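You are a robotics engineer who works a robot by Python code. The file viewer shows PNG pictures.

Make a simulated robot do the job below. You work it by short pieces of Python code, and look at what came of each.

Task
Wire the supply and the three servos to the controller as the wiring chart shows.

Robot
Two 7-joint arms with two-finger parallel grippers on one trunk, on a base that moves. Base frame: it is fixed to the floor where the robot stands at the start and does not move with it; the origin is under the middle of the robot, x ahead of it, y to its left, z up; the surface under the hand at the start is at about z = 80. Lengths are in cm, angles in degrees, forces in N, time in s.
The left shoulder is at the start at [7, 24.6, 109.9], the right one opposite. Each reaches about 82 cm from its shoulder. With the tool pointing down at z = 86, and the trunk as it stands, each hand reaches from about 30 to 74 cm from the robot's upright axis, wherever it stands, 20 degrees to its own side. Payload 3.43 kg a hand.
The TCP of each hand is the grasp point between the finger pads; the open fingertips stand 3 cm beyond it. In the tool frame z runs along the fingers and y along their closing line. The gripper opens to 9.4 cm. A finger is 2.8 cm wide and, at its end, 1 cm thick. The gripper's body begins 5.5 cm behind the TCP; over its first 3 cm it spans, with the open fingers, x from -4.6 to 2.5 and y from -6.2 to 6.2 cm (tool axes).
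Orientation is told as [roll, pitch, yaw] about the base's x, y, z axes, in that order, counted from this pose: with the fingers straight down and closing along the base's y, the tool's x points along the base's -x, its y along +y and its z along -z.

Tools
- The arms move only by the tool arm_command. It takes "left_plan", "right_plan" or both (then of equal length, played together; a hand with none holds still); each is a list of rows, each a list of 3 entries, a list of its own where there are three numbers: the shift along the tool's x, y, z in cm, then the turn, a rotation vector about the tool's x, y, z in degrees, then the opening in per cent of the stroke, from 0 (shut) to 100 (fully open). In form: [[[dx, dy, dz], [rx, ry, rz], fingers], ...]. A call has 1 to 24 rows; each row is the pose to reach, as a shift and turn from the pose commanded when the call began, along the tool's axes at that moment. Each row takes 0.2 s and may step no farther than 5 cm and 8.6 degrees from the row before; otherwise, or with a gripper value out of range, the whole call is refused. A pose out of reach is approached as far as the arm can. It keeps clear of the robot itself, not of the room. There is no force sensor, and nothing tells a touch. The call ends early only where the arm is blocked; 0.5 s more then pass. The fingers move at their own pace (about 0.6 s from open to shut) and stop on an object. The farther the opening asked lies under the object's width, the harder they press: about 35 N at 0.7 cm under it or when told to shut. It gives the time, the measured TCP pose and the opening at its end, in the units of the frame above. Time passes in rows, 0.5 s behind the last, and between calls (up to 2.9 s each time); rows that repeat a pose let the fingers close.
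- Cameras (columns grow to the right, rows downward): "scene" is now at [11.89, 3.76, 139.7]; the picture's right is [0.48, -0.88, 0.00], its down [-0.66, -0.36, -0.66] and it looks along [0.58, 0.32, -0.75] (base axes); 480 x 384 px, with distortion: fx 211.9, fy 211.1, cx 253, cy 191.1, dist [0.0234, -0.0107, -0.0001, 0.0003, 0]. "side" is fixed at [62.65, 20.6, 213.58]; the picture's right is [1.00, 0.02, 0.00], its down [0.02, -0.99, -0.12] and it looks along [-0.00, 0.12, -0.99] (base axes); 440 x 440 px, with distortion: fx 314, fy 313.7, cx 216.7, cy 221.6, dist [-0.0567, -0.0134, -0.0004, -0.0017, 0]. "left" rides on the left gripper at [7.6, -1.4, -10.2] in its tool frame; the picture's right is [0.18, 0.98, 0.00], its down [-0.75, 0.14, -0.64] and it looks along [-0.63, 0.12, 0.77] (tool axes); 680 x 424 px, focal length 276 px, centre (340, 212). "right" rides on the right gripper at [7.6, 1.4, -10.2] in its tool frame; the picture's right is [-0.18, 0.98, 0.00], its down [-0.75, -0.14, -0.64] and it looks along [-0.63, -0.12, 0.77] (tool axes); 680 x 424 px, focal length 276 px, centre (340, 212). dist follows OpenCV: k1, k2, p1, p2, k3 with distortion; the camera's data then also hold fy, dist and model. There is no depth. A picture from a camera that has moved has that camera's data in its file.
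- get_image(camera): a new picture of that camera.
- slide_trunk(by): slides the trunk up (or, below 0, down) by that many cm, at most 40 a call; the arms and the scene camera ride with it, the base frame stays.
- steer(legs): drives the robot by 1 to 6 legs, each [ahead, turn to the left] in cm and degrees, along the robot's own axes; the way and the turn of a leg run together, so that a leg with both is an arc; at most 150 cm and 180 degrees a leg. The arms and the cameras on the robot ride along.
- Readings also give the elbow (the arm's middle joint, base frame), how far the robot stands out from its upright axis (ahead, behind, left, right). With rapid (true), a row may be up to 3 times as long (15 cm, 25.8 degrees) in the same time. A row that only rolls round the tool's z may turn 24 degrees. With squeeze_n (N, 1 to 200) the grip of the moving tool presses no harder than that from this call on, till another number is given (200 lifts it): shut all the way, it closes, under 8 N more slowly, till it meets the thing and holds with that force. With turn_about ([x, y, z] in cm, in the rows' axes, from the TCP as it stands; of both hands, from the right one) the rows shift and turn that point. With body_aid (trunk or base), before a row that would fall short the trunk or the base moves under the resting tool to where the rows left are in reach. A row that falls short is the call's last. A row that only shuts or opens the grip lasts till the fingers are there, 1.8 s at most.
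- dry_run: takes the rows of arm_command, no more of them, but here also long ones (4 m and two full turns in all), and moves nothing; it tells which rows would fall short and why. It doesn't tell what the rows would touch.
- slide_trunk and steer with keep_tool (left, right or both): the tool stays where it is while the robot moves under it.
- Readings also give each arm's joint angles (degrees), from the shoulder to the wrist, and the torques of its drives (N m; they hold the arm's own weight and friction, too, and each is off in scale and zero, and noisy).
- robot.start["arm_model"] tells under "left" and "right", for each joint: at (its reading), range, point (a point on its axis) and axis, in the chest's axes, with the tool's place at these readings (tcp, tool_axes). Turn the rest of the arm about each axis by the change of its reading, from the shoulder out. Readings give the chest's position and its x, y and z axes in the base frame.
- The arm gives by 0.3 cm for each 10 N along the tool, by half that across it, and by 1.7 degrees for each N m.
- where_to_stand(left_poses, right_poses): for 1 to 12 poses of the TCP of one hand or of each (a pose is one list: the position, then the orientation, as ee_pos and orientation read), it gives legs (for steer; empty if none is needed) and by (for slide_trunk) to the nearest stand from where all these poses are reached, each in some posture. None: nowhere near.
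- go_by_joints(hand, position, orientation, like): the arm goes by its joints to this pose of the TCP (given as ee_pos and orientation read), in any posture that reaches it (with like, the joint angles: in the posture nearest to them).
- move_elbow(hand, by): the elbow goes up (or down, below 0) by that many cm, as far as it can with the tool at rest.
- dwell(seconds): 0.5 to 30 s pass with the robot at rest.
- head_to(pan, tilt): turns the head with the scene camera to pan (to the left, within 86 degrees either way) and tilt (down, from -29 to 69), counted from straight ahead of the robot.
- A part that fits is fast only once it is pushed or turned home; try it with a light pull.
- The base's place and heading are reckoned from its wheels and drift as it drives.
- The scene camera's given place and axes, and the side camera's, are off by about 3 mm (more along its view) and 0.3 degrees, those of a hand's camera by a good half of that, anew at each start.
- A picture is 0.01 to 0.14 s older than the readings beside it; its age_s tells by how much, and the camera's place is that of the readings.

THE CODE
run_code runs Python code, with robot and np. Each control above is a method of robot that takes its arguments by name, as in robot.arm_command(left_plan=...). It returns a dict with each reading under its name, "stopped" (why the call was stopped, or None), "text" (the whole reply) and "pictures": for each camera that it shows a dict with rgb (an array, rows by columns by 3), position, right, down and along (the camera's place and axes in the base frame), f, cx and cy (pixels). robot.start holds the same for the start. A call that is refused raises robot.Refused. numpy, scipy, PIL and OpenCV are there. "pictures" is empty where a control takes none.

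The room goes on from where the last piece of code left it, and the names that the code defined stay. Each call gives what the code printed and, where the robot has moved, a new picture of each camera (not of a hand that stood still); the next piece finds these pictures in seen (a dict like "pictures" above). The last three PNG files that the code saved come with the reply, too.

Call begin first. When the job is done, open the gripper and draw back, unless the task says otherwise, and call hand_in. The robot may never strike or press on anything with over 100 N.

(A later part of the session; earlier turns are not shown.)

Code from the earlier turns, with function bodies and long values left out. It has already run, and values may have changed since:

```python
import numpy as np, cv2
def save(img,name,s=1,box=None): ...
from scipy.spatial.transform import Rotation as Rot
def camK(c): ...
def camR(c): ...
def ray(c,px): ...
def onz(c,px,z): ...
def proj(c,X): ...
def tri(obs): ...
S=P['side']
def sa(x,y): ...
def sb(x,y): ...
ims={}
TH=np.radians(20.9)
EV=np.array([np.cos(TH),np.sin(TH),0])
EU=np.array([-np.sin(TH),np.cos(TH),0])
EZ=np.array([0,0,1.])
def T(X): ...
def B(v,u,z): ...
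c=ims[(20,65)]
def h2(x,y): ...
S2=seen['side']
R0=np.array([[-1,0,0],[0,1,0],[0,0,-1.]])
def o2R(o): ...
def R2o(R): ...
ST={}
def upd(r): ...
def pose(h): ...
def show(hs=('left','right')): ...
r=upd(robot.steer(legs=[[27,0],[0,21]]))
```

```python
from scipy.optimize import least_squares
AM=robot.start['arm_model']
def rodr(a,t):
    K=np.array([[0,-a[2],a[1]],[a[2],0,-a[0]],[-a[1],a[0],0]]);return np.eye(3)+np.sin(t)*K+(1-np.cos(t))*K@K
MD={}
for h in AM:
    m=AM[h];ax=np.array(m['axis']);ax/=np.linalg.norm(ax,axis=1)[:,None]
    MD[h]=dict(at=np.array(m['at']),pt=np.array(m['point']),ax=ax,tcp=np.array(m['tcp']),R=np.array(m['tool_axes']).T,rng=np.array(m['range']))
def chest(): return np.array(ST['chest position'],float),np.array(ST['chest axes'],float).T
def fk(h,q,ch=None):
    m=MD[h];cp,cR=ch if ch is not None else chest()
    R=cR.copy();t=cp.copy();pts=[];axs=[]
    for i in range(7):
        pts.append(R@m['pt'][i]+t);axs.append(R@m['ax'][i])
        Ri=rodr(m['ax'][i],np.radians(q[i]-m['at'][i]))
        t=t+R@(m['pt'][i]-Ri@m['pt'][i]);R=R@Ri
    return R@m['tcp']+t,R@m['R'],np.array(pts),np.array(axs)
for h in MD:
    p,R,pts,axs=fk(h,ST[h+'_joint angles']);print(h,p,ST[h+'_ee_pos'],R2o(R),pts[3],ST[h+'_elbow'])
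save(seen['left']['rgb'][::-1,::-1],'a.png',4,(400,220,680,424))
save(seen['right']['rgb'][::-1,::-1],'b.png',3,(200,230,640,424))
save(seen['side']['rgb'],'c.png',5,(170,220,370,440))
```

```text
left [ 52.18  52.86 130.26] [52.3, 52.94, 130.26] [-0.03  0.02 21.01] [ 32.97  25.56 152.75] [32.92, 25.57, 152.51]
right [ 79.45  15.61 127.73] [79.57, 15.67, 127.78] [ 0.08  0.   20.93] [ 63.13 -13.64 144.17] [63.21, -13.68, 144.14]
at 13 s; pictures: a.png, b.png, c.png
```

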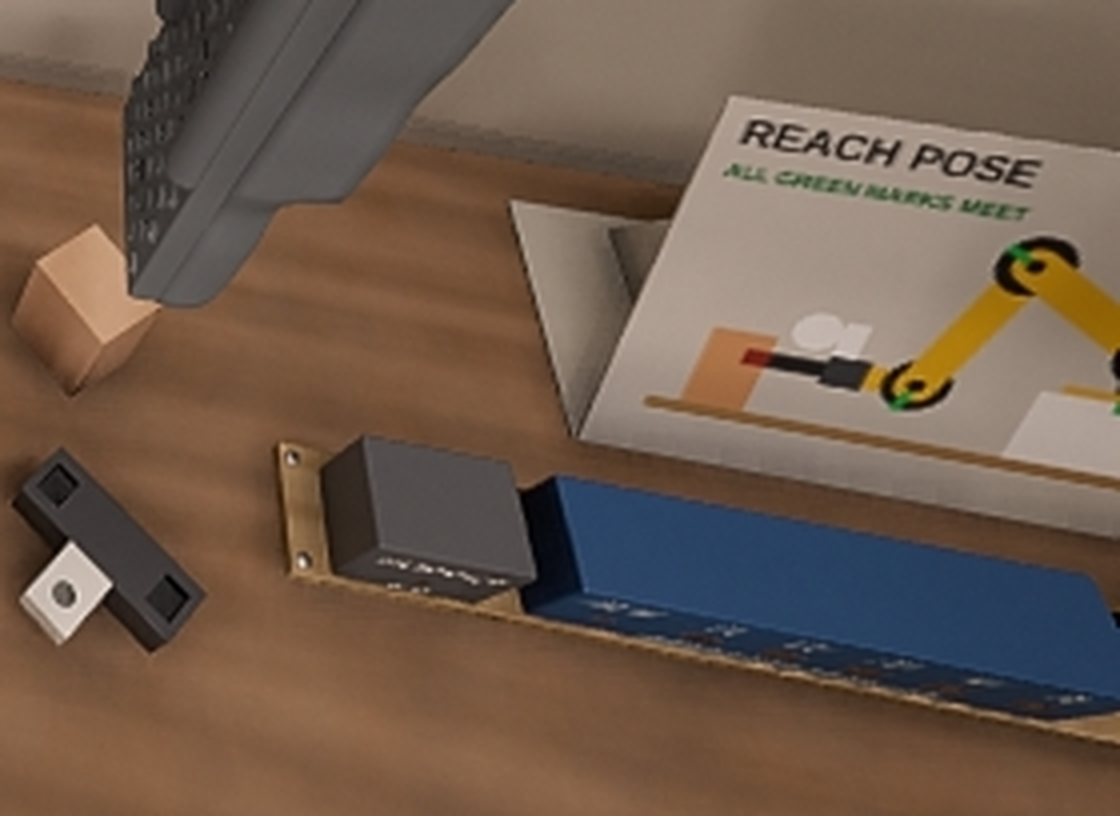

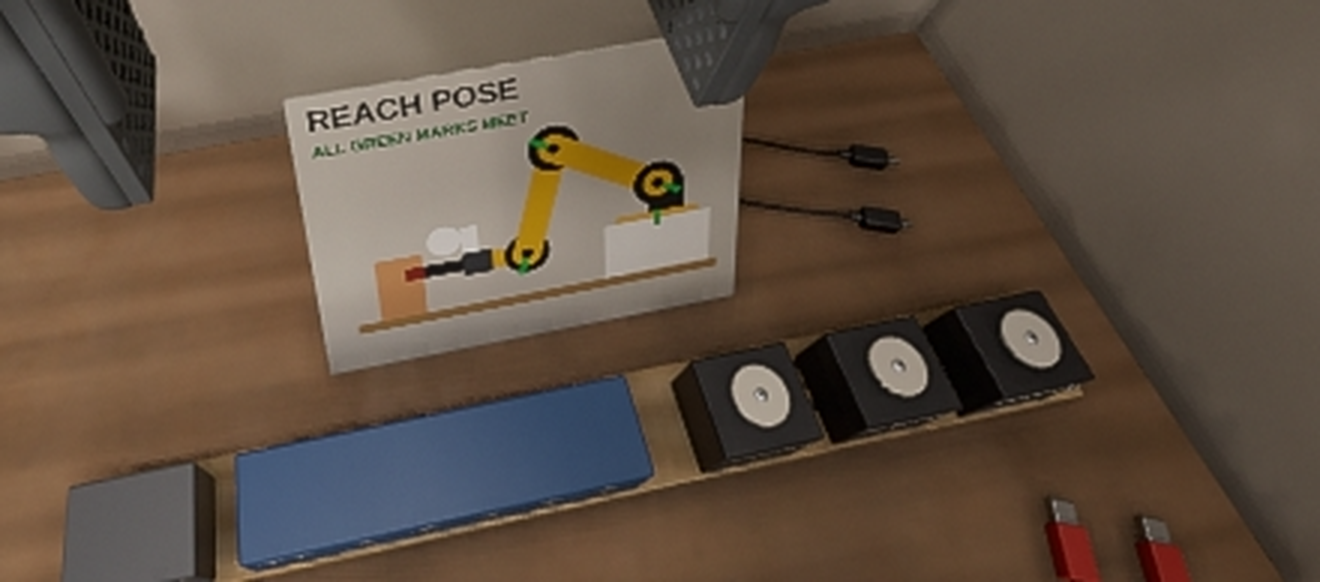

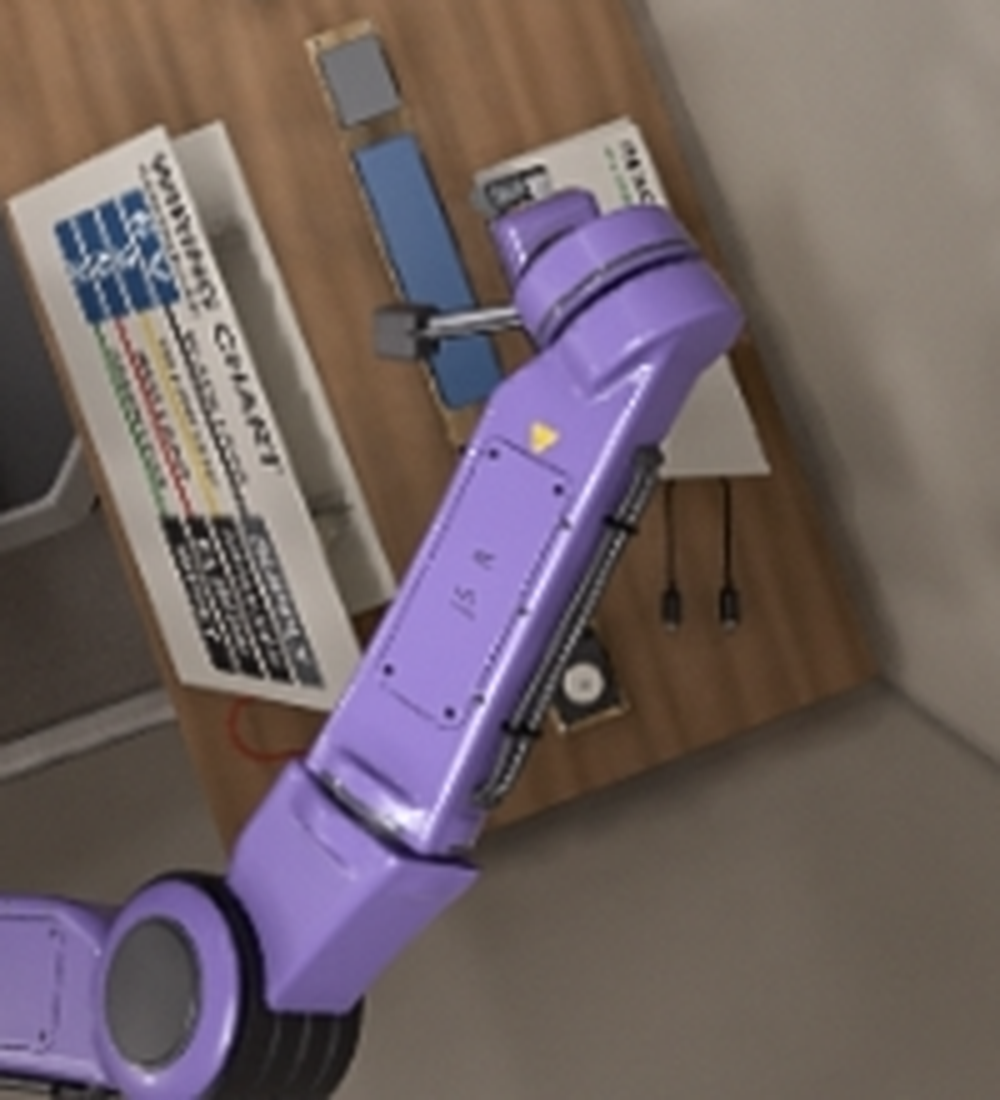

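```python
def fl(x,y,s,box): # pixel of flipped+cropped+scaled hand picture -> raw pixel
    return (679-(box[0]+(x+.5)/s-.5),423-(box[1]+(y+.5)/s-.5))
L=seen['left'];Rr=seen['right']
la=lambda x,y:fl(x,y,4,(400,220)); rb=lambda x,y:fl(x,y,3,(200,230))
for n,a,b in [('ctl TFL',(582,592),(243,568)),('ctl TBL',(557,475),(237,452)),('ctl TBR',(1085,574),(624,376)),('sup TBL',(364,436),(68,487)),('sup TBR',(510,463),(194,465)),('reach BL',(580,437),(331,373)),('reach TL',(731,96),(284,101))]:
    X,e=tri([(L,la(*a)),(Rr,rb(*b))]);print(n,T(X),np.round(e,2))

CMD={}
def resync(hs=('left','right')):
    for h in hs: CMD[h]=pose(h)
resync()
GR={'left':100.,'right':100.}
def TR(yaw=0,lean=0,roll=0):
    # yaw about z counted from table normal; lean>0 puts the wrist toward the plug tip side
    return Rot.from_euler('z',np.degrees(TH)+yaw,degrees=True).as_matrix()@Rot.from_euler('y',lean,degrees=True).as_matrix()@Rot.from_euler('x',roll,degrees=True).as_matrix()@R0
def interp(p0,Ra,p1,Rb,n):
    rv=Rot.from_matrix(Ra.T@Rb).as_rotvec()
    return [(p0+(p1-p0)*k/n,Ra@Rot.from_rotvec(rv*k/n).as_matrix()) for k in range(1,n+1)]
def nsteps(p0,Ra,p1,Rb,ds,da):
    return max(1,int(np.ceil(np.linalg.norm(p1-p0)/ds)),int(np.ceil(np.degrees(Rot.from_matrix(Ra.T@Rb).magnitude())/da)))
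def rows_of(base,path,g):
    p0,Ra=base
    return [[[float(x) for x in Ra.T@(p-p0)],[float(x) for x in Rot.from_matrix(Ra.T@R).as_rotvec(degrees=True)],float(g)] for p,R in path]
def mkpath(start,wps,ds,da):
    path=[];cur=start
    for p,R in wps:
        p=np.array(p,float)
        if R is None:R=cur[1]
        path+=interp(cur[0],cur[1],p,R,nsteps(cur[0],cur[1],p,R,ds,da));cur=(p,R)
    return path
def play(paths,**kw):
    n=max(len(p) for p in paths.values())
    paths={h:p+[p[-1]]*(n-len(p)) for h,p in paths.items()}
    for i in range(0,n,24):
        a={h+'_plan':rows_of(CMD[h],p[i:i+24],GR[h]) for h,p in paths.items()}
        r=upd(robot.arm_command(**a,**kw))
        if r['stopped']:
            print('STOPPED',r['stopped']);resync(list(paths));return r
        for h,p in paths.items(): CMD[h]=p[i:i+24][-1]
    return r
def go(h,wps,g=None,ds=3,da=6,sync=True,**kw):
    if sync: resync([h])
    if g is not None: GR[h]=g
    return play({h:mkpath(CMD[h],wps,ds,da)},**kw)
def dry(h,wps,ds=3,da=6):
    b=pose(h);path=mkpath(b,wps,ds,da)
    if len(path)>24: path=[path[int(round(i))] for i in np.linspace(0,len(path)-1,24)]
    r=robot.dry_run(**{h+'_plan':rows_of(b,path,GR[h])});return r
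def grip(h,g,n=1,**kw):
    GR[h]=g;return play({h:[CMD[h]]*n},**kw)
def pic(cam): return robot.get_image(camera=cam)['pictures'][cam]

def quad(a,b,c,d,n=25,m=25):
    a,b,c,d=[B(*x) for x in(a,b,c,d)]
    return np.array([(a*(1-s)+b*s)*(1-t)+(d*(1-s)+c*s)*t for s in np.linspace(0,1,n) for t in np.linspace(0,1,m)])
def boxpts(v,u,z,st=1.5):
    g=[np.linspace(a,b,max(2,int(abs(b-a)/st)+1)) for a,b in(v,u,z)]
    return np.array([B(a,b,c) for a in g[0] for b in g[1] for c in g[2]])
OBS={'chart':np.vstack([quad((48.2,3,82),(48.8,-39,82),(63.5,-39,108.2),(63,3,108.2),43,30)]),
 'reach':quad((85.5,-7.5,82),(85.5,-35,82),(95,-35,100.5),(95,-7.5,100.5),28,20),
 'toy':boxpts((48,80),(27,40),(82,106),2.5),
 'ycard':quad((81,40,82),(81,84,82),(96.5,84,108),(96.5,40,108),30,20)}
def segd(P,a,b):
    d=b-a;t=np.clip((P-a)@d/(d@d+1e-9),0,1);return np.linalg.norm(P-a-t[:,None]*d,axis=1).min()
def caps(h,q,ch=None):
    p,R,pts,axs=fk(h,q,ch);s=1 if h=='right' else -1
    tp=lambda x,y,z:p+R@np.array([x,y,z])
    return {'upper':(pts[1],pts[3],6),'elbow':(pts[3],pts[3],8),'fore1':(pts[3],pts[4],6),'fore':(pts[4],pts[5],5),'wrist':(pts[5],pts[5],6),'neck':(pts[5],tp(0,0,-11),4.5),
      'body1':(tp(.5,-4.5,-7.5),tp(.5,4.5,-7.5),2.6),'body2':(tp(-2.6,-4.5,-7.5),tp(-2.6,4.5,-7.5),2.6),'cam':(tp(8.4,1.5*s,-11),tp(3,0,-14),2.3)}
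def clear(h,q,ch=None,k=3):
    out=[]
    for n,(a,b,r) in caps(h,q,ch).items():
        for on,Pp in OBS.items(): out.append((round(float(segd(Pp,a,b)-r),1),n,on))
        out.append((round(float(min(a@EU,b@EU)+61.5-r),1),n,'rwall'));out.append((round(float(103-max(a@EV,b@EV)-r),1),n,'bwall'))
    return sorted(out)[:k]
def ik(h,p,R,q0,ch=None,elb=None,w=0.02):
    m=MD[h];q0=np.clip(np.array(q0,float),m['rng'][:,0]+.6,m['rng'][:,1]-.6)
    def f(q):
        a,b,pts,_=fk(h,q,ch)
        e=[a-p,Rot.from_matrix(b@R.T).as_rotvec()*30,(q-q0)*0.001]
        if elb is not None:e.append((pts[3]-elb)*w)
        return np.concatenate(e)
    s=least_squares(f,q0,bounds=(m['rng'][:,0]+.5,m['rng'][:,1]-.5),max_nfev=60)
    return s.x,float(np.linalg.norm(s.fun[:6]))
def chest_at(v,u,z,hd=0): return B(v,u,z),Rot.from_euler('z',np.degrees(TH)+hd,degrees=True).as_matrix()
r=dry('right',[(B(70,-18,112),TR(0,0))]);print(r.keys());print(r['text'])
```

```text
ctl TFL [76.6  -4.15 86.14] [0.1 0.1]
ctl TBL [81.52 -4.17 86.44] [0.02 0.02]
ctl TBR [ 81.36 -25.78  86.42] [0.11 0.11]
sup TBL [81.5   4.47 86.83] [0.01 0.01]
sup TBR [81.39 -1.94 86.85] [0.1 0.1]
reach BL [85.81 -9.26 80.93] [0.07 0.07]
reach TL [95.71 -9.22 97.98] [0.13 0.13]
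dict_keys(['stopped', 'text', 'every row is in reach', 'pictures'])
every row is in reach
at 13 s; pictures: scene, side
```

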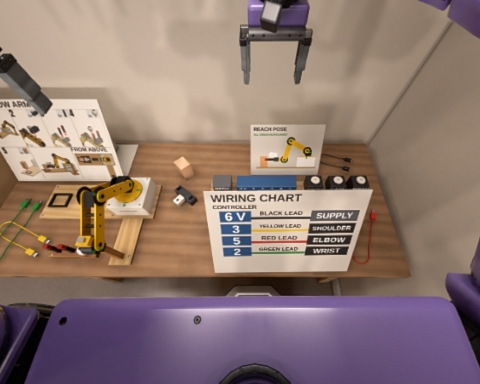

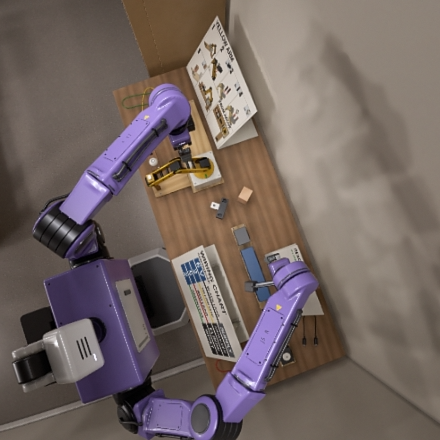

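```python
import time
t0=time.time()
def best(h,p,R,ch,q0,n=5):
    res=[]
    W=p-R[:,2]*19
    s=-1 if h=='right' else 1
    for e in [B(-5,0,33),B(-8,s*15,28),B(-8,-s*15,28),B(-20,s*10,24)]:
        q,err=ik(h,p,R,q0,ch,W+e)
        if err<.3: res.append((clear(h,q,ch,2),q,T(fk(h,q,ch)[2][3])))
    res.sort(key=lambda x:-x[0][0][0])
    return res[0] if res else None
qr=ST['right_joint angles'];ql=ST['left_joint angles']
for st in [(25,-10,124.7),(34,-10,124.7),(34,-18,124.7)]:
  for u in (2,-15,-35,-50):
    for lean in (0,12):
        print(st,u,lean,best('right',B(73.5+2*np.sin(np.radians(lean)),u,84),TR(0,lean),chest_at(*st),qr))
print(time.time()-t0)
```

```text
(25, -10, 124.7) 2 0 ([(0.6, 'fore', 'chart'), (2.0, 'fore1', 'chart')], array([  86.33,  -22.5 ,   42.56,   47.92,  104.75,   64.51, -136.03]), array([ 57.77, -21.7 , 120.86]))
(25, -10, 124.7) 2 12 None
(25, -10, 124.7) -15 0 ([(2.8, 'fore', 'chart'), (5.5, 'wrist', 'chart')], array([ 104.87,   -4.74,   27.84,   82.85,  119.6 ,   39.84, -133.4 ]), array([ 60.44, -30.86, 129.55]))
(25, -10, 124.7) -15 12 ([(4.9, 'fore', 'chart'), (6.7, 'fore1', 'chart')], array([  99.65,   -5.47,   27.84,   69.96,  132.38,   56.73, -156.35]), array([ 60.71, -30.5 , 126.93]))
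(25, -10, 124.7) -35 0 ([(2.7, 'fore', 'chart'), (5.3, 'wrist', 'chart')], array([ 113.44,    6.21,    4.43,   94.44,  154.74,   23.21, -171.5 ]), array([ 59.59, -37.55, 133.45]))
(25, -10, 124.7) -35 12 ([(4.8, 'fore', 'chart'), (7.4, 'cam', 'chart')], array([ 106.1 ,   17.47,   18.01,   82.44,  130.24,   50.3 , -171.5 ]), array([ 59.57, -42.46, 129.73]))
(25, -10, 124.7) -50 0 ([(-0.8, 'elbow', 'rwall'), (1.1, 'fore1', 'rwall')], array([ 109.62,   44.73,   18.47,   87.51,  106.67,   41.99, -171.5 ]), array([ 52.93, -54.35, 129.18]))
(25, -10, 124.7) -50 12 None
(34, -10, 124.7) 2 0 ([(4.5, 'fore', 'chart'), (5.7, 'wrist', 'chart')], array([  97.4 ,  -22.5 ,   41.28,   73.63,  104.7 ,   51.92, -112.78]), array([ 67.06, -21.75, 125.85]))
(34, -10, 124.7) 2 12 ([(6.9, 'fore', 'chart'), (7.2, 'fore1', 'chart')], array([  92.75,  -22.5 ,   40.17,   62.42,  119.8 ,   62.04, -134.7 ]), array([ 67.08, -21.79, 123.69]))
(34, -10, 124.7) -15 0 ([(4.9, 'fore', 'chart'), (5.5, 'wrist', 'chart')], array([ 111.08,   -6.15,   28.16,  102.68,  104.36,   30.13, -105.49]), array([ 68.65, -30.14, 132.57]))
(34, -10, 124.7) -15 12 ([(7.6, 'cam', 'chart'), (7.7, 'fore', 'chart')], array([ 113.31,  -18.35,   17.08,   93.25,  163.5 ,   35.16, -157.92]), array([ 67.09, -24.69, 132.87]))
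(34, -10, 124.7) -35 0 ([(4.6, 'fore', 'chart'), (5.3, 'wrist', 'chart')], array([ 118.79,    4.89,    1.93,  114.1 ,  137.03,    7.13, -144.11]), array([ 67.7 , -37.01, 136.01]))
(34, -10, 124.7) -35 12 ([(7.4, 'cam', 'chart'), (7.9, 'fore', 'chart')], array([ 115.77,    8.06,    4.68,  104.58,  151.66,   28.64, -171.5 ]), array([ 68.12, -38.46, 134.52]))
(34, -10, 124.7) -50 0 ([(3.4, 'elbow', 'rwall'), (4.4, 'body1', 'rwall')], array([ 121.56,   31.55,   -7.3 ,  107.08,  131.78,   15.67, -171.5 ]), array([ 63.38, -50.11, 135.01]))
(34, -10, 124.7) -50 12 ([(-3.2, 'elbow', 'rwall'), (-1.2, 'fore1', 'rwall')], array([ 114.09,   51.13,   15.16,   97.82,   98.82,   52.71, -171.5 ]), array([ 59.3 , -56.7 , 129.75]))
(34, -18, 124.7) 2 0 ([(-4.3, 'elbow', 'chart'), (-3.0, 'fore1', 'chart')], array([  60.89,  -22.5 ,   83.14,   49.36,   39.06,   91.28, -130.76]), array([ 63.2 , -28.84, 111.93]))
(34, -18, 124.7) 2 12 None
(34, -18, 124.7) -15 0 ([(4.3, 'fore', 'chart'), (5.5, 'wrist', 'chart')], array([ 111.81,  -22.5 ,   27.89,   91.56,  128.18,   30.54, -116.  ]), array([ 66.3 , -30.28, 132.02]))
(34, -18, 124.7) -15 12 ([(7.6, 'cam', 'chart'), (7.6, 'fore', 'chart')], array([ 106.56,  -19.64,   27.14,   81.83,  143.91,   44.81, -142.24]), array([ 67.44, -31.63, 129.82]))
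(34, -18, 124.7) -35 0 ([(4.5, 'fore', 'chart'), (5.3, 'wrist', 'chart')], array([ 118.94,   -9.71,    7.37,  112.36,  161.75,    7.41, -153.51]), array([ 67.33, -37.38, 135.91]))
(34, -18, 124.7) -35 12 ([(7.4, 'cam', 'chart'), (8.0, 'fore', 'chart')], array([ 115.41,   -5.1 ,    8.71,  102.87,  163.5 ,   28.67, -169.57]), array([ 68.26, -39.62, 134.42]))
(34, -18, 124.7) -50 0 ([(3.6, 'elbow', 'rwall'), (4.4, 'body1', 'rwall')], array([ 119.44,   14.1 ,   -4.65,  112.49,  152.95,    7.67, -171.5 ]), array([ 66.84, -49.93, 135.9 ]))
(34, -18, 124.7) -50 12 ([(-0.0, 'elbow', 'rwall'), (2.0, 'fore1', 'rwall')], array([ 116.26,   22.46,    3.32,  103.  ,  135.27,   32.99, -171.5 ]), array([ 66.35, -53.55, 133.92]))
18.984859704971313
at 13 s; pictures: none, as the robot has not moved
```

```python
go('right',[(B(66,-15,122),TR(0,0))]);show(['right'])
r=upd(robot.steer(legs=[[9,0]]));resync();show()
go('right',[(B(71,-15,116),TR(0,0)),(B(71,-15,105),TR(0,0))]);show(['right'])
print(clear('right',ST['right_joint angles']))
V1=pic('right')
save(V1['rgb'][::-1,::-1],'a.png',2)
```

```text
right vuz [ 66.16 -15.14 122.17] ori [ 0.2 -0.1  0. ] gap 9.42 elb [ 49.56 -44.23 145.91] q [ 144.    24.5   60.6  107.2  108.5   92.7 -143.3]
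base [ 25.47  -9.8  124.73] 0.10000000000000142 t 15.0 stopped None
left vuz [ 76.52  30.81 130.36] ori [ 0.  -0.2  0.1] gap 9.38 elb [ 48.9   12.25 152.33] q [169.7  -8.5 -33.7  97.1  41.5 -94.7  -6.4]
right vuz [ 74.75 -14.91 122.13] ori [ 0.1 -0.1  0. ] gap 9.42 elb [ 58.76 -44.37 146.26] q [ 144.    24.5   60.6  107.2  108.5   92.7 -143.3]
base [ 34.04  -9.8  124.8 ] 0.40000000000000213 t 16.9 stopped None
right vuz [ 71.42 -15.17 104.79] ori [0.1 0.  0. ] gap 9.42 elb [ 64.11 -42.94 141.27] q [ 129.9   21.8   52.6  122.5   97.1   66.2 -117.4]
base [ 34.05  -9.8  124.76] 0.40000000000000213 t 18.9 stopped None
[(5.3, 'cam', 'chart'), (5.9, 'body1', 'chart'), (6.5, 'neck', 'chart')]
at 19 s; pictures: scene, right, left, side, a.png
```

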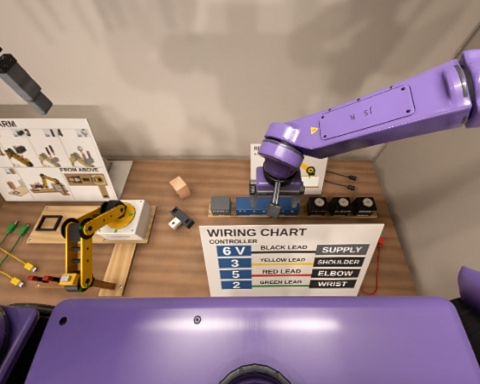

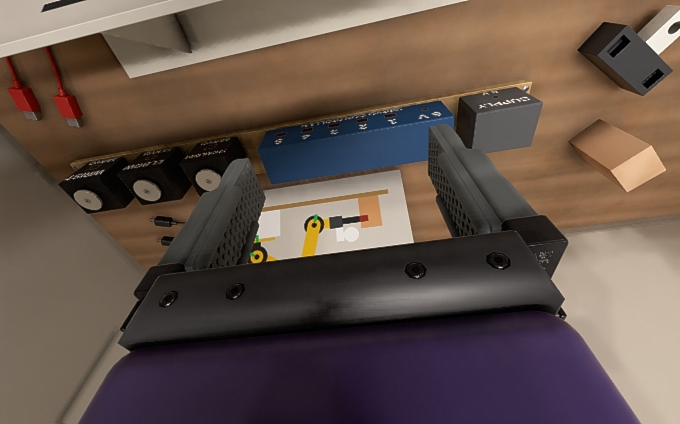

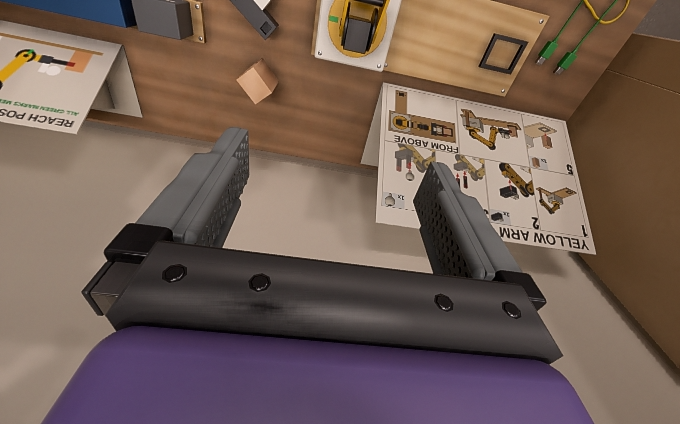

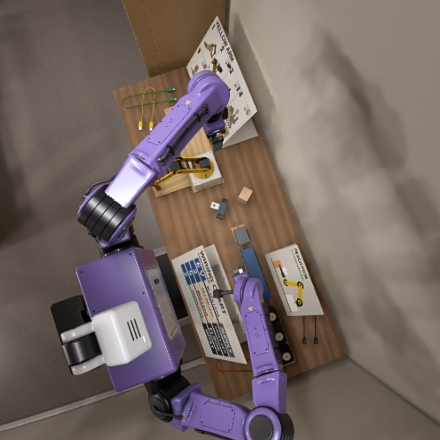

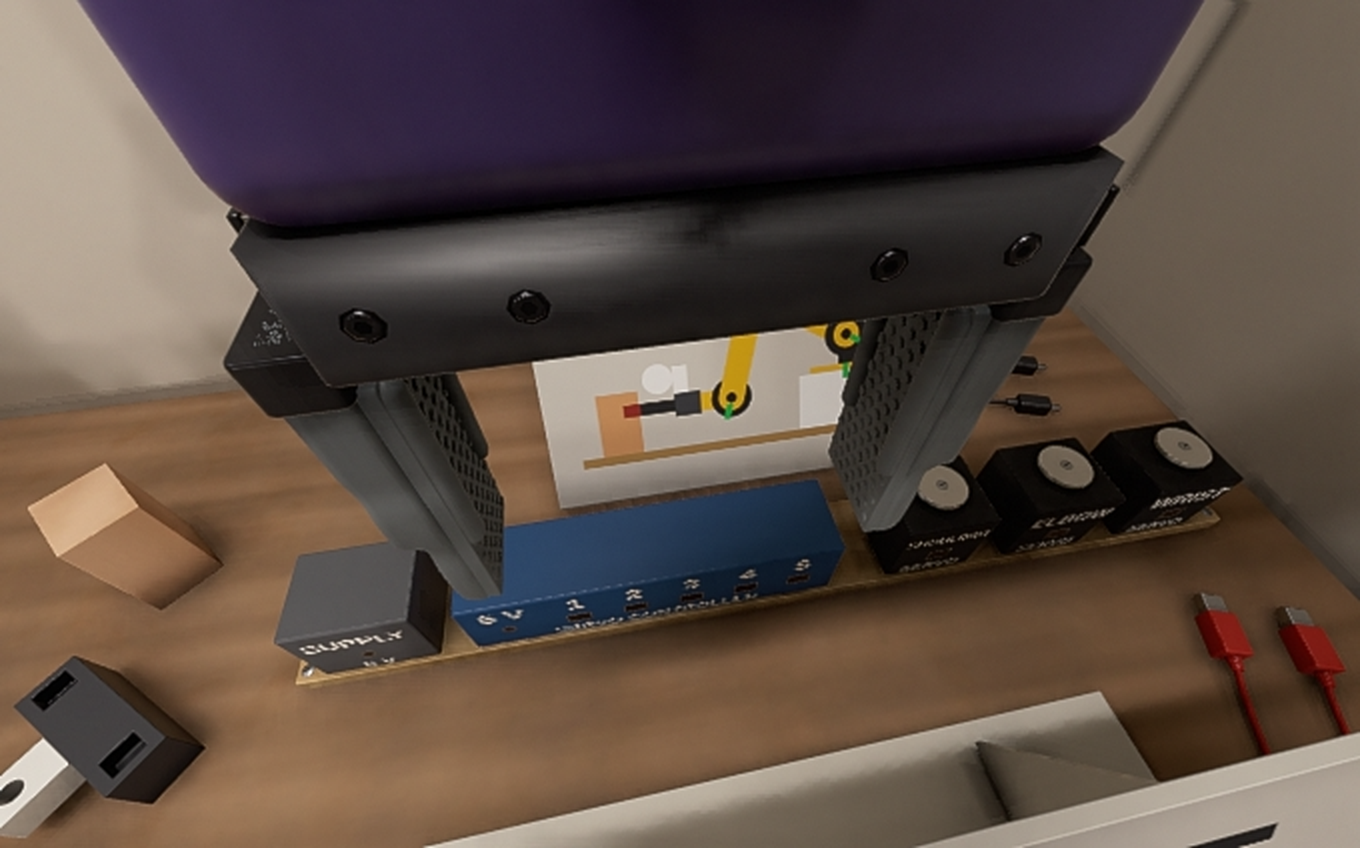

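```python
def chk(h,wps,ds=2.5,da=8):
    q=np.array(ST[h+'_joint angles'],float);worst=[];me=0
    for p,R in mkpath(pose(h),wps,ds,da):
        q,e=ik(h,p,R,q);me=max(me,e);worst.append(clear(h,q,k=1)[0])
    return min(worst),round(me,2),q
wp=[(B(78,-15,104),TR(0,0)),(B(78,-15,92),TR(0,0)),(B(73,-15,89),TR(0,0))]
print(chk('right',wp))
go('right',wp[:2],ds=2.5);show(['right']);print(clear('right',ST['right_joint angles']))
```

```text
((3.0, 'cam', 'chart'), 0.0, array([ 109.24,   11.29,   42.07,  110.56,   82.79,   50.3 , -104.78]))
right vuz [ 77.87 -15.04  92.  ] ori [-0.3  0.2  0. ] gap 9.42 elb [ 69.29 -38.33 133.29] q [ 111.2   12.4   43.9  103.5   91.5   55.  -118.5]
base [ 34.05  -9.8  124.83] 0.40000000000000213 t 21.1 stopped None
[(5.7, 'cam', 'chart'), (8.9, 'wrist', 'chart'), (9.9, 'body2', 'reach')]
at 21 s; pictures: scene, right, side
```

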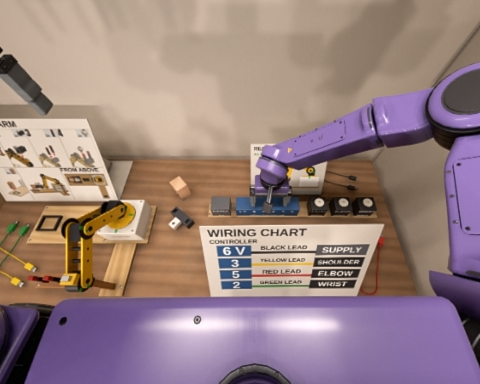

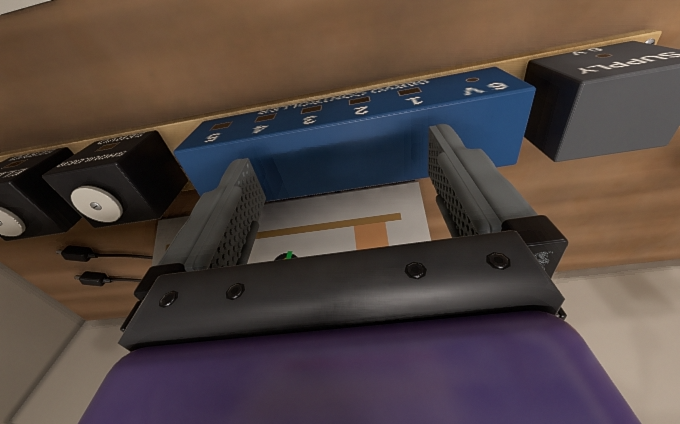

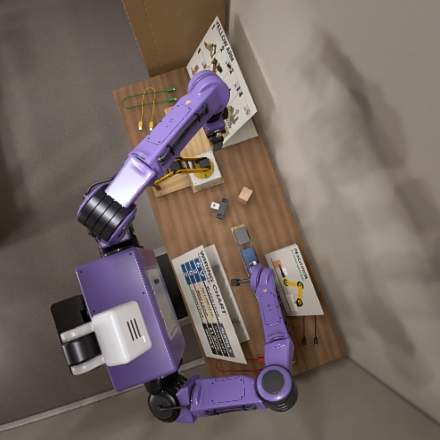

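```python
V2=seen['right']
go('right',[(B(73,-15,89.5),TR(0,0)),(B(72.5,-15,86.5),TR(0,0))],ds=2);show(['right']);print(clear('right',ST['right_joint angles']))
V3=pic('right')
go('right',[(B(72.5,-8,86.5),TR(0,0))],ds=2);show(['right']);print(clear('right',ST['right_joint angles']))
V4=pic('right')
save(V3['rgb'][::-1,::-1],'a.png',3,(100,130,600,330))
save(V4['rgb'][::-1,::-1],'b.png',3,(100,130,600,330))
```

```text
right vuz [ 72.53 -15.06  86.5 ] ori [-0.2  0.2  0.1] gap 9.42 elb [ 69.99 -37.   130.79] q [ 106.2    8.7   40.   108.6   81.    47.4 -101.4]
base [ 34.05  -9.8  124.83] 0.40000000000000213 t 22.6 stopped None
[(3.7, 'wrist', 'chart'), (3.8, 'cam', 'chart'), (4.3, 'fore', 'chart')]
right vuz [72.46 -7.87 86.49] ori [ 0.3 -0.2  0. ] gap 9.42 elb [ 69.99 -31.6  128.99] q [ 102.3   -0.7   45.8   99.8   83.6   51.8 -101. ]
base [ 34.05  -9.8  124.83] 0.40000000000000213 t 23.9 stopped None
[(3.5, 'wrist', 'chart'), (3.6, 'cam', 'chart'), (4.2, 'fore', 'chart')]
at 24 s; pictures: scene, right, side, a.png, b.png
```

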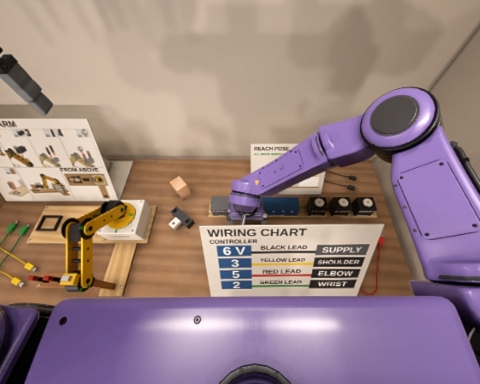

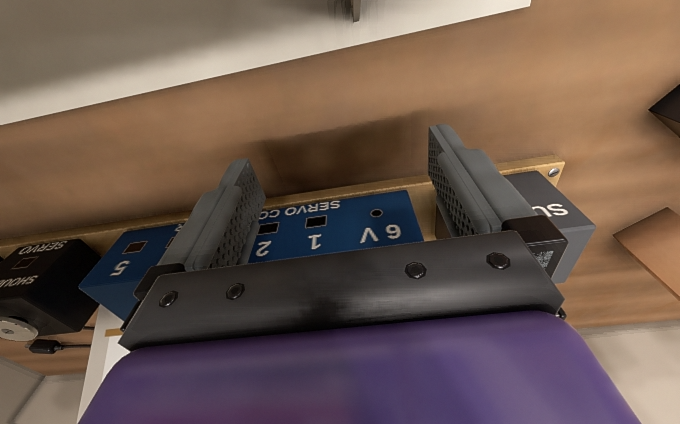

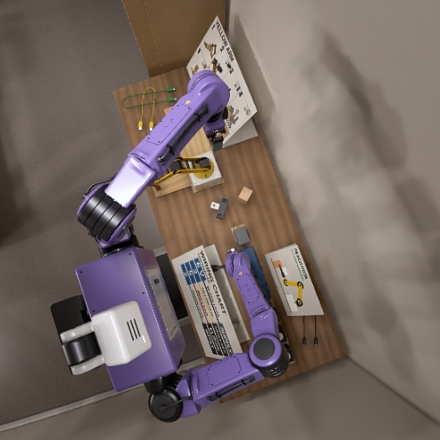

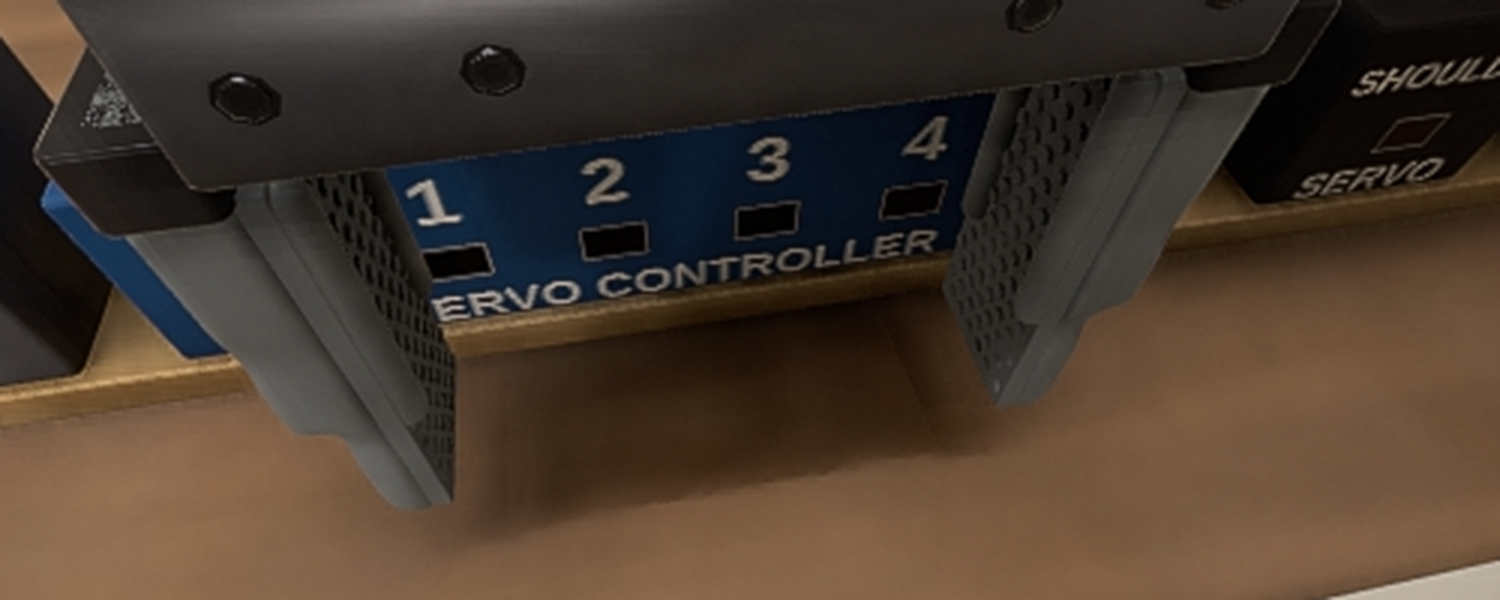

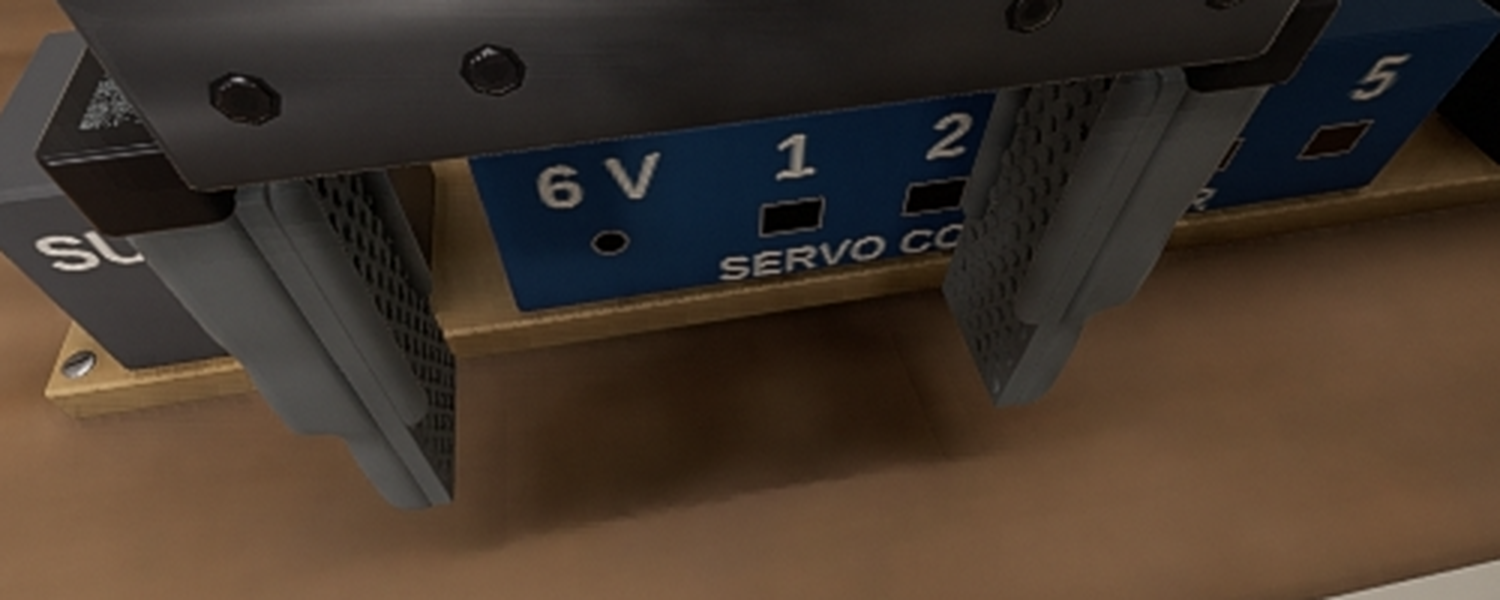

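```python
f3=lambda x,y:fl(x,y,3,(100,130))
for n,a,b in [('1 TR',(486,244),(820,198)),('1 BR',(494,275),(823,228)),('2 TL',(580,231),(907,187)),('2 BL',(583,261),(902,217)),('board top edge/ctl BL',(186,359),(521,311))]:
    X,e=tri([(V3,f3(*a)),(V4,f3(*b))]);print(n,T(X),np.round(e,2))
def rect(c,o,ex,ey,w,hh,s):
    # picture of the plane o+x*ex+y*ey, x in 0..w, y in 0..hh, s px per cm
    xs=(np.arange(int(w*s))+.5)/s;ys=(np.arange(int(hh*s))+.5)/s
    G=o+xs[None,:,None]*ex+ys[:,None,None]*ey
    p=proj(c,G.reshape(-1,3)).reshape(len(ys),len(xs),2).astype(np.float32)
    return cv2.remap(c['rgb'],p[...,0],p[...,1],cv2.INTER_CUBIC)
def gam(im,g=.6): return (255*(im/255.)**g).astype(np.uint8)
def face(c,v,u0,u1,z0=87,z1=79.5,s=50,grid=True):
    im=gam(rect(c,B(v,u0,z0),-EU,-EZ,u0-u1,z0-z1,s)).copy()
    if grid:
        for u in range(int(np.ceil(u1)),int(u0)+1):
            x=int((u0-u)*s);cv2.line(im,(x,0),(x,10),(255,255,0),1);cv2.putText(im,str(u),(x-10,24),0,.4,(255,255,0),1)
        for z in range(int(np.ceil(z1)),int(z0)+1):
            y=int((z0-z)*s);cv2.line(im,(0,y),(10,y),(255,255,0),1);cv2.putText(im,str(z),(12,y+4),0,.4,(255,255,0),1)
    return im
save(np.vstack([face(c,76.7,2,-28) for c in(V2,V3,V4)]),'a.png')
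for c in (V2,V3,V4): print(T(c['position']),c['right'],c['along'])
```

```text
1 TR [ 76.52 -10.82  83.65] [0.02 0.02]
1 BR [ 76.18 -10.85  83.04] [0.02 0.02]
2 TL [ 76.42 -12.75  83.74] [0.03 0.03]
2 BL [ 76.24 -12.7   82.97] [0.04 0.04]
board top edge/ctl BL [76.47 -3.93 81.33] [0.01 0.01]
[ 70.23 -13.4  102.22] [-0.18  0.98 -0.  ] [ 0.63  0.11 -0.77]
[ 64.94 -13.45  96.75] [-0.18  0.98 -0.  ] [ 0.63  0.11 -0.77]
[64.71 -6.41 96.79] [-0.18  0.98  0.01] [ 0.63  0.12 -0.76]
at 24 s; pictures: a.png
```

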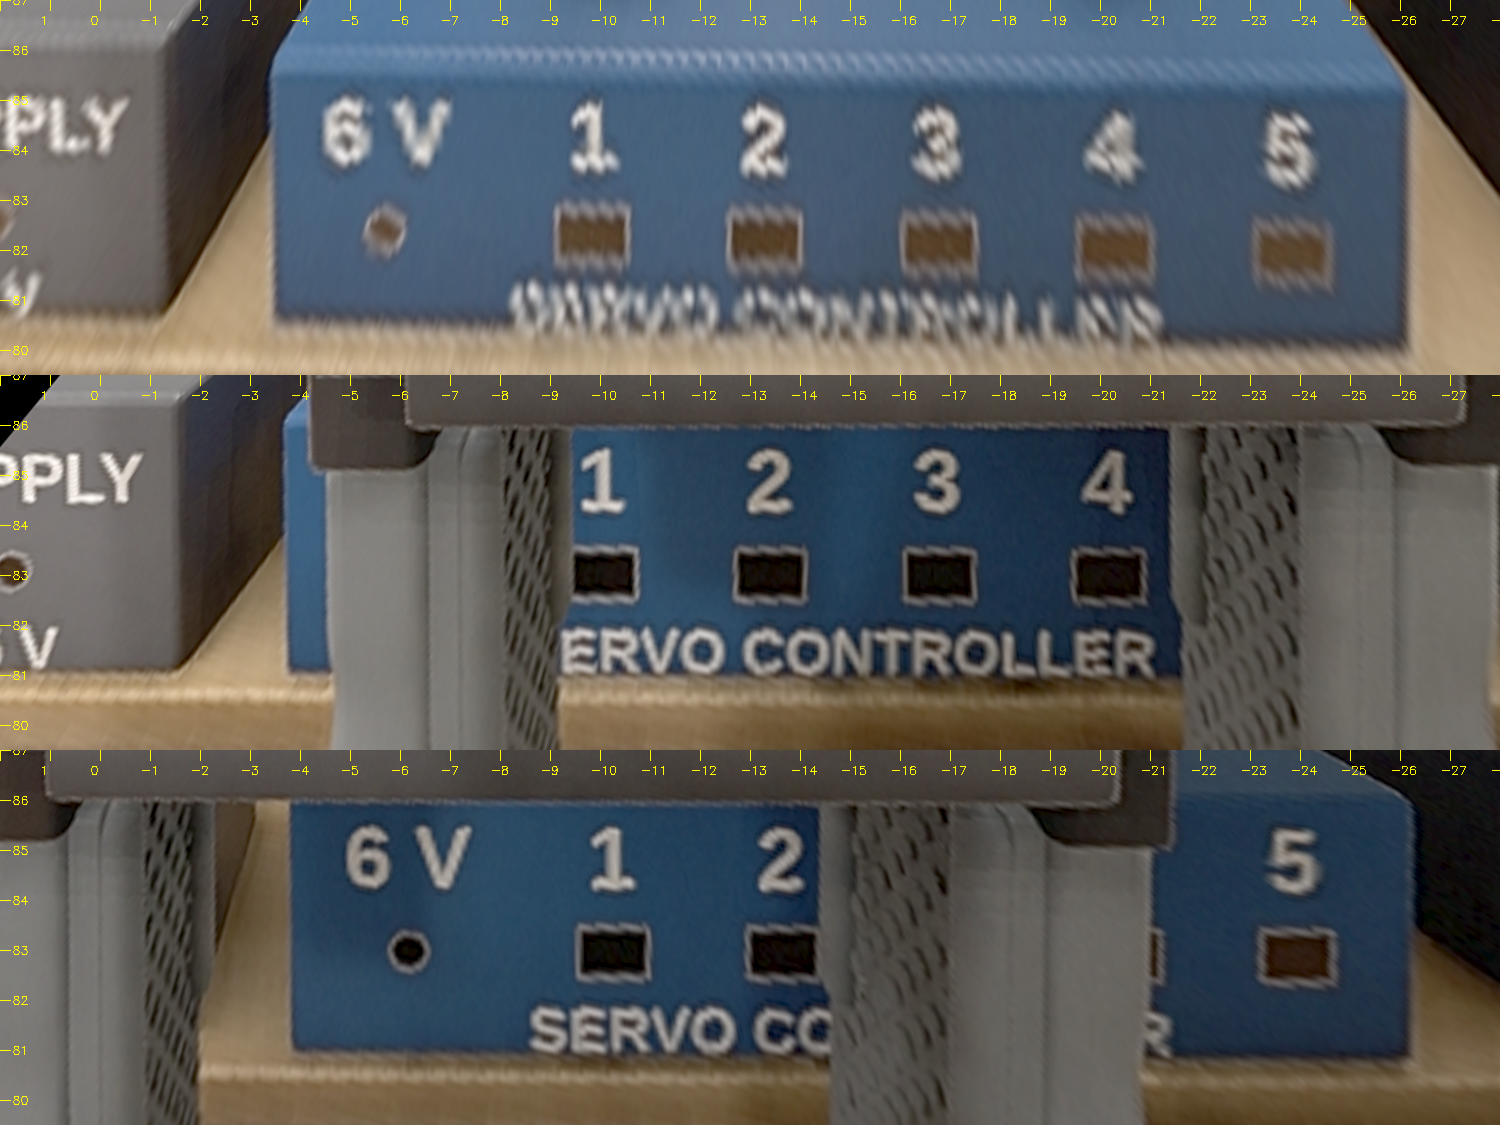

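```python
for u in (-25,-32,-40,-46,-52):
    w,e,q=chk('right',[(B(73,u,87.5),TR(0,0))],ds=4);print(u,w,e,q,T(fk('right',q)[2][3]))
go('right',[(B(73,-22,87),TR(0,0))],ds=2.5);V5=pic('right');show(['right'])
go('right',[(B(73,-32,87),TR(0,0))],ds=2.5);V6=pic('right');show(['right']);print(clear('right',ST['right_joint angles'],k=5))
```

```text
-25 (3.6, 'cam', 'chart') 0.0 [ 113.45   23.51   30.24  117.67   78.19   42.77 -108.38] [ 67.52 -44.47 133.3 ]
-32 (3.5, 'cam', 'chart') 0.0 [ 118.41   32.63   21.3   120.19   77.91   39.43 -116.66] [ 64.88 -48.99 134.29]
-40 (0.1, 'elbow', 'rwall') 0.0 [ 124.86   42.44   10.46  119.36   81.21   36.99 -131.5 ] [ 61.11 -53.44 134.87]
-46 (-2.7, 'elbow', 'rwall') 0.0 [ 130.03   49.49    2.83  116.17   85.76   37.   -145.86] [ 58.01 -56.22 134.75]
-52 (-5.0, 'elbow', 'rwall') 0.0 [ 135.16   56.19   -3.71  110.88   90.88   38.9  -161.54] [ 54.97 -58.47 134.07]
right vuz [ 72.98 -22.01  87.07] ori [0.1 0.  0. ] gap 9.42 elb [ 68.45 -42.24 132.67] q [ 111.3   19.    33.3  115.6   78.9   43.5 -105.4]
base [ 34.05  -9.8  124.69] 0.40000000000000213 t 25.6 stopped None
right vuz [ 72.88 -32.05  86.99] ori [0.1 0.  0. ] gap 9.42 elb [ 64.84 -48.89 133.93] q [ 117.9   32.6   21.3  120.1   77.4   39.  -116.1]
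base [ 34.05  -9.8  124.69] 0.40000000000000213 t 26.9 stopped None
[(3.6, 'cam', 'chart'), (3.7, 'wrist', 'chart'), (3.9, 'fore', 'chart'), (4.5, 'elbow', 'rwall'), (5.2, 'neck', 'chart')]
at 27 s; pictures: scene, right, side
```

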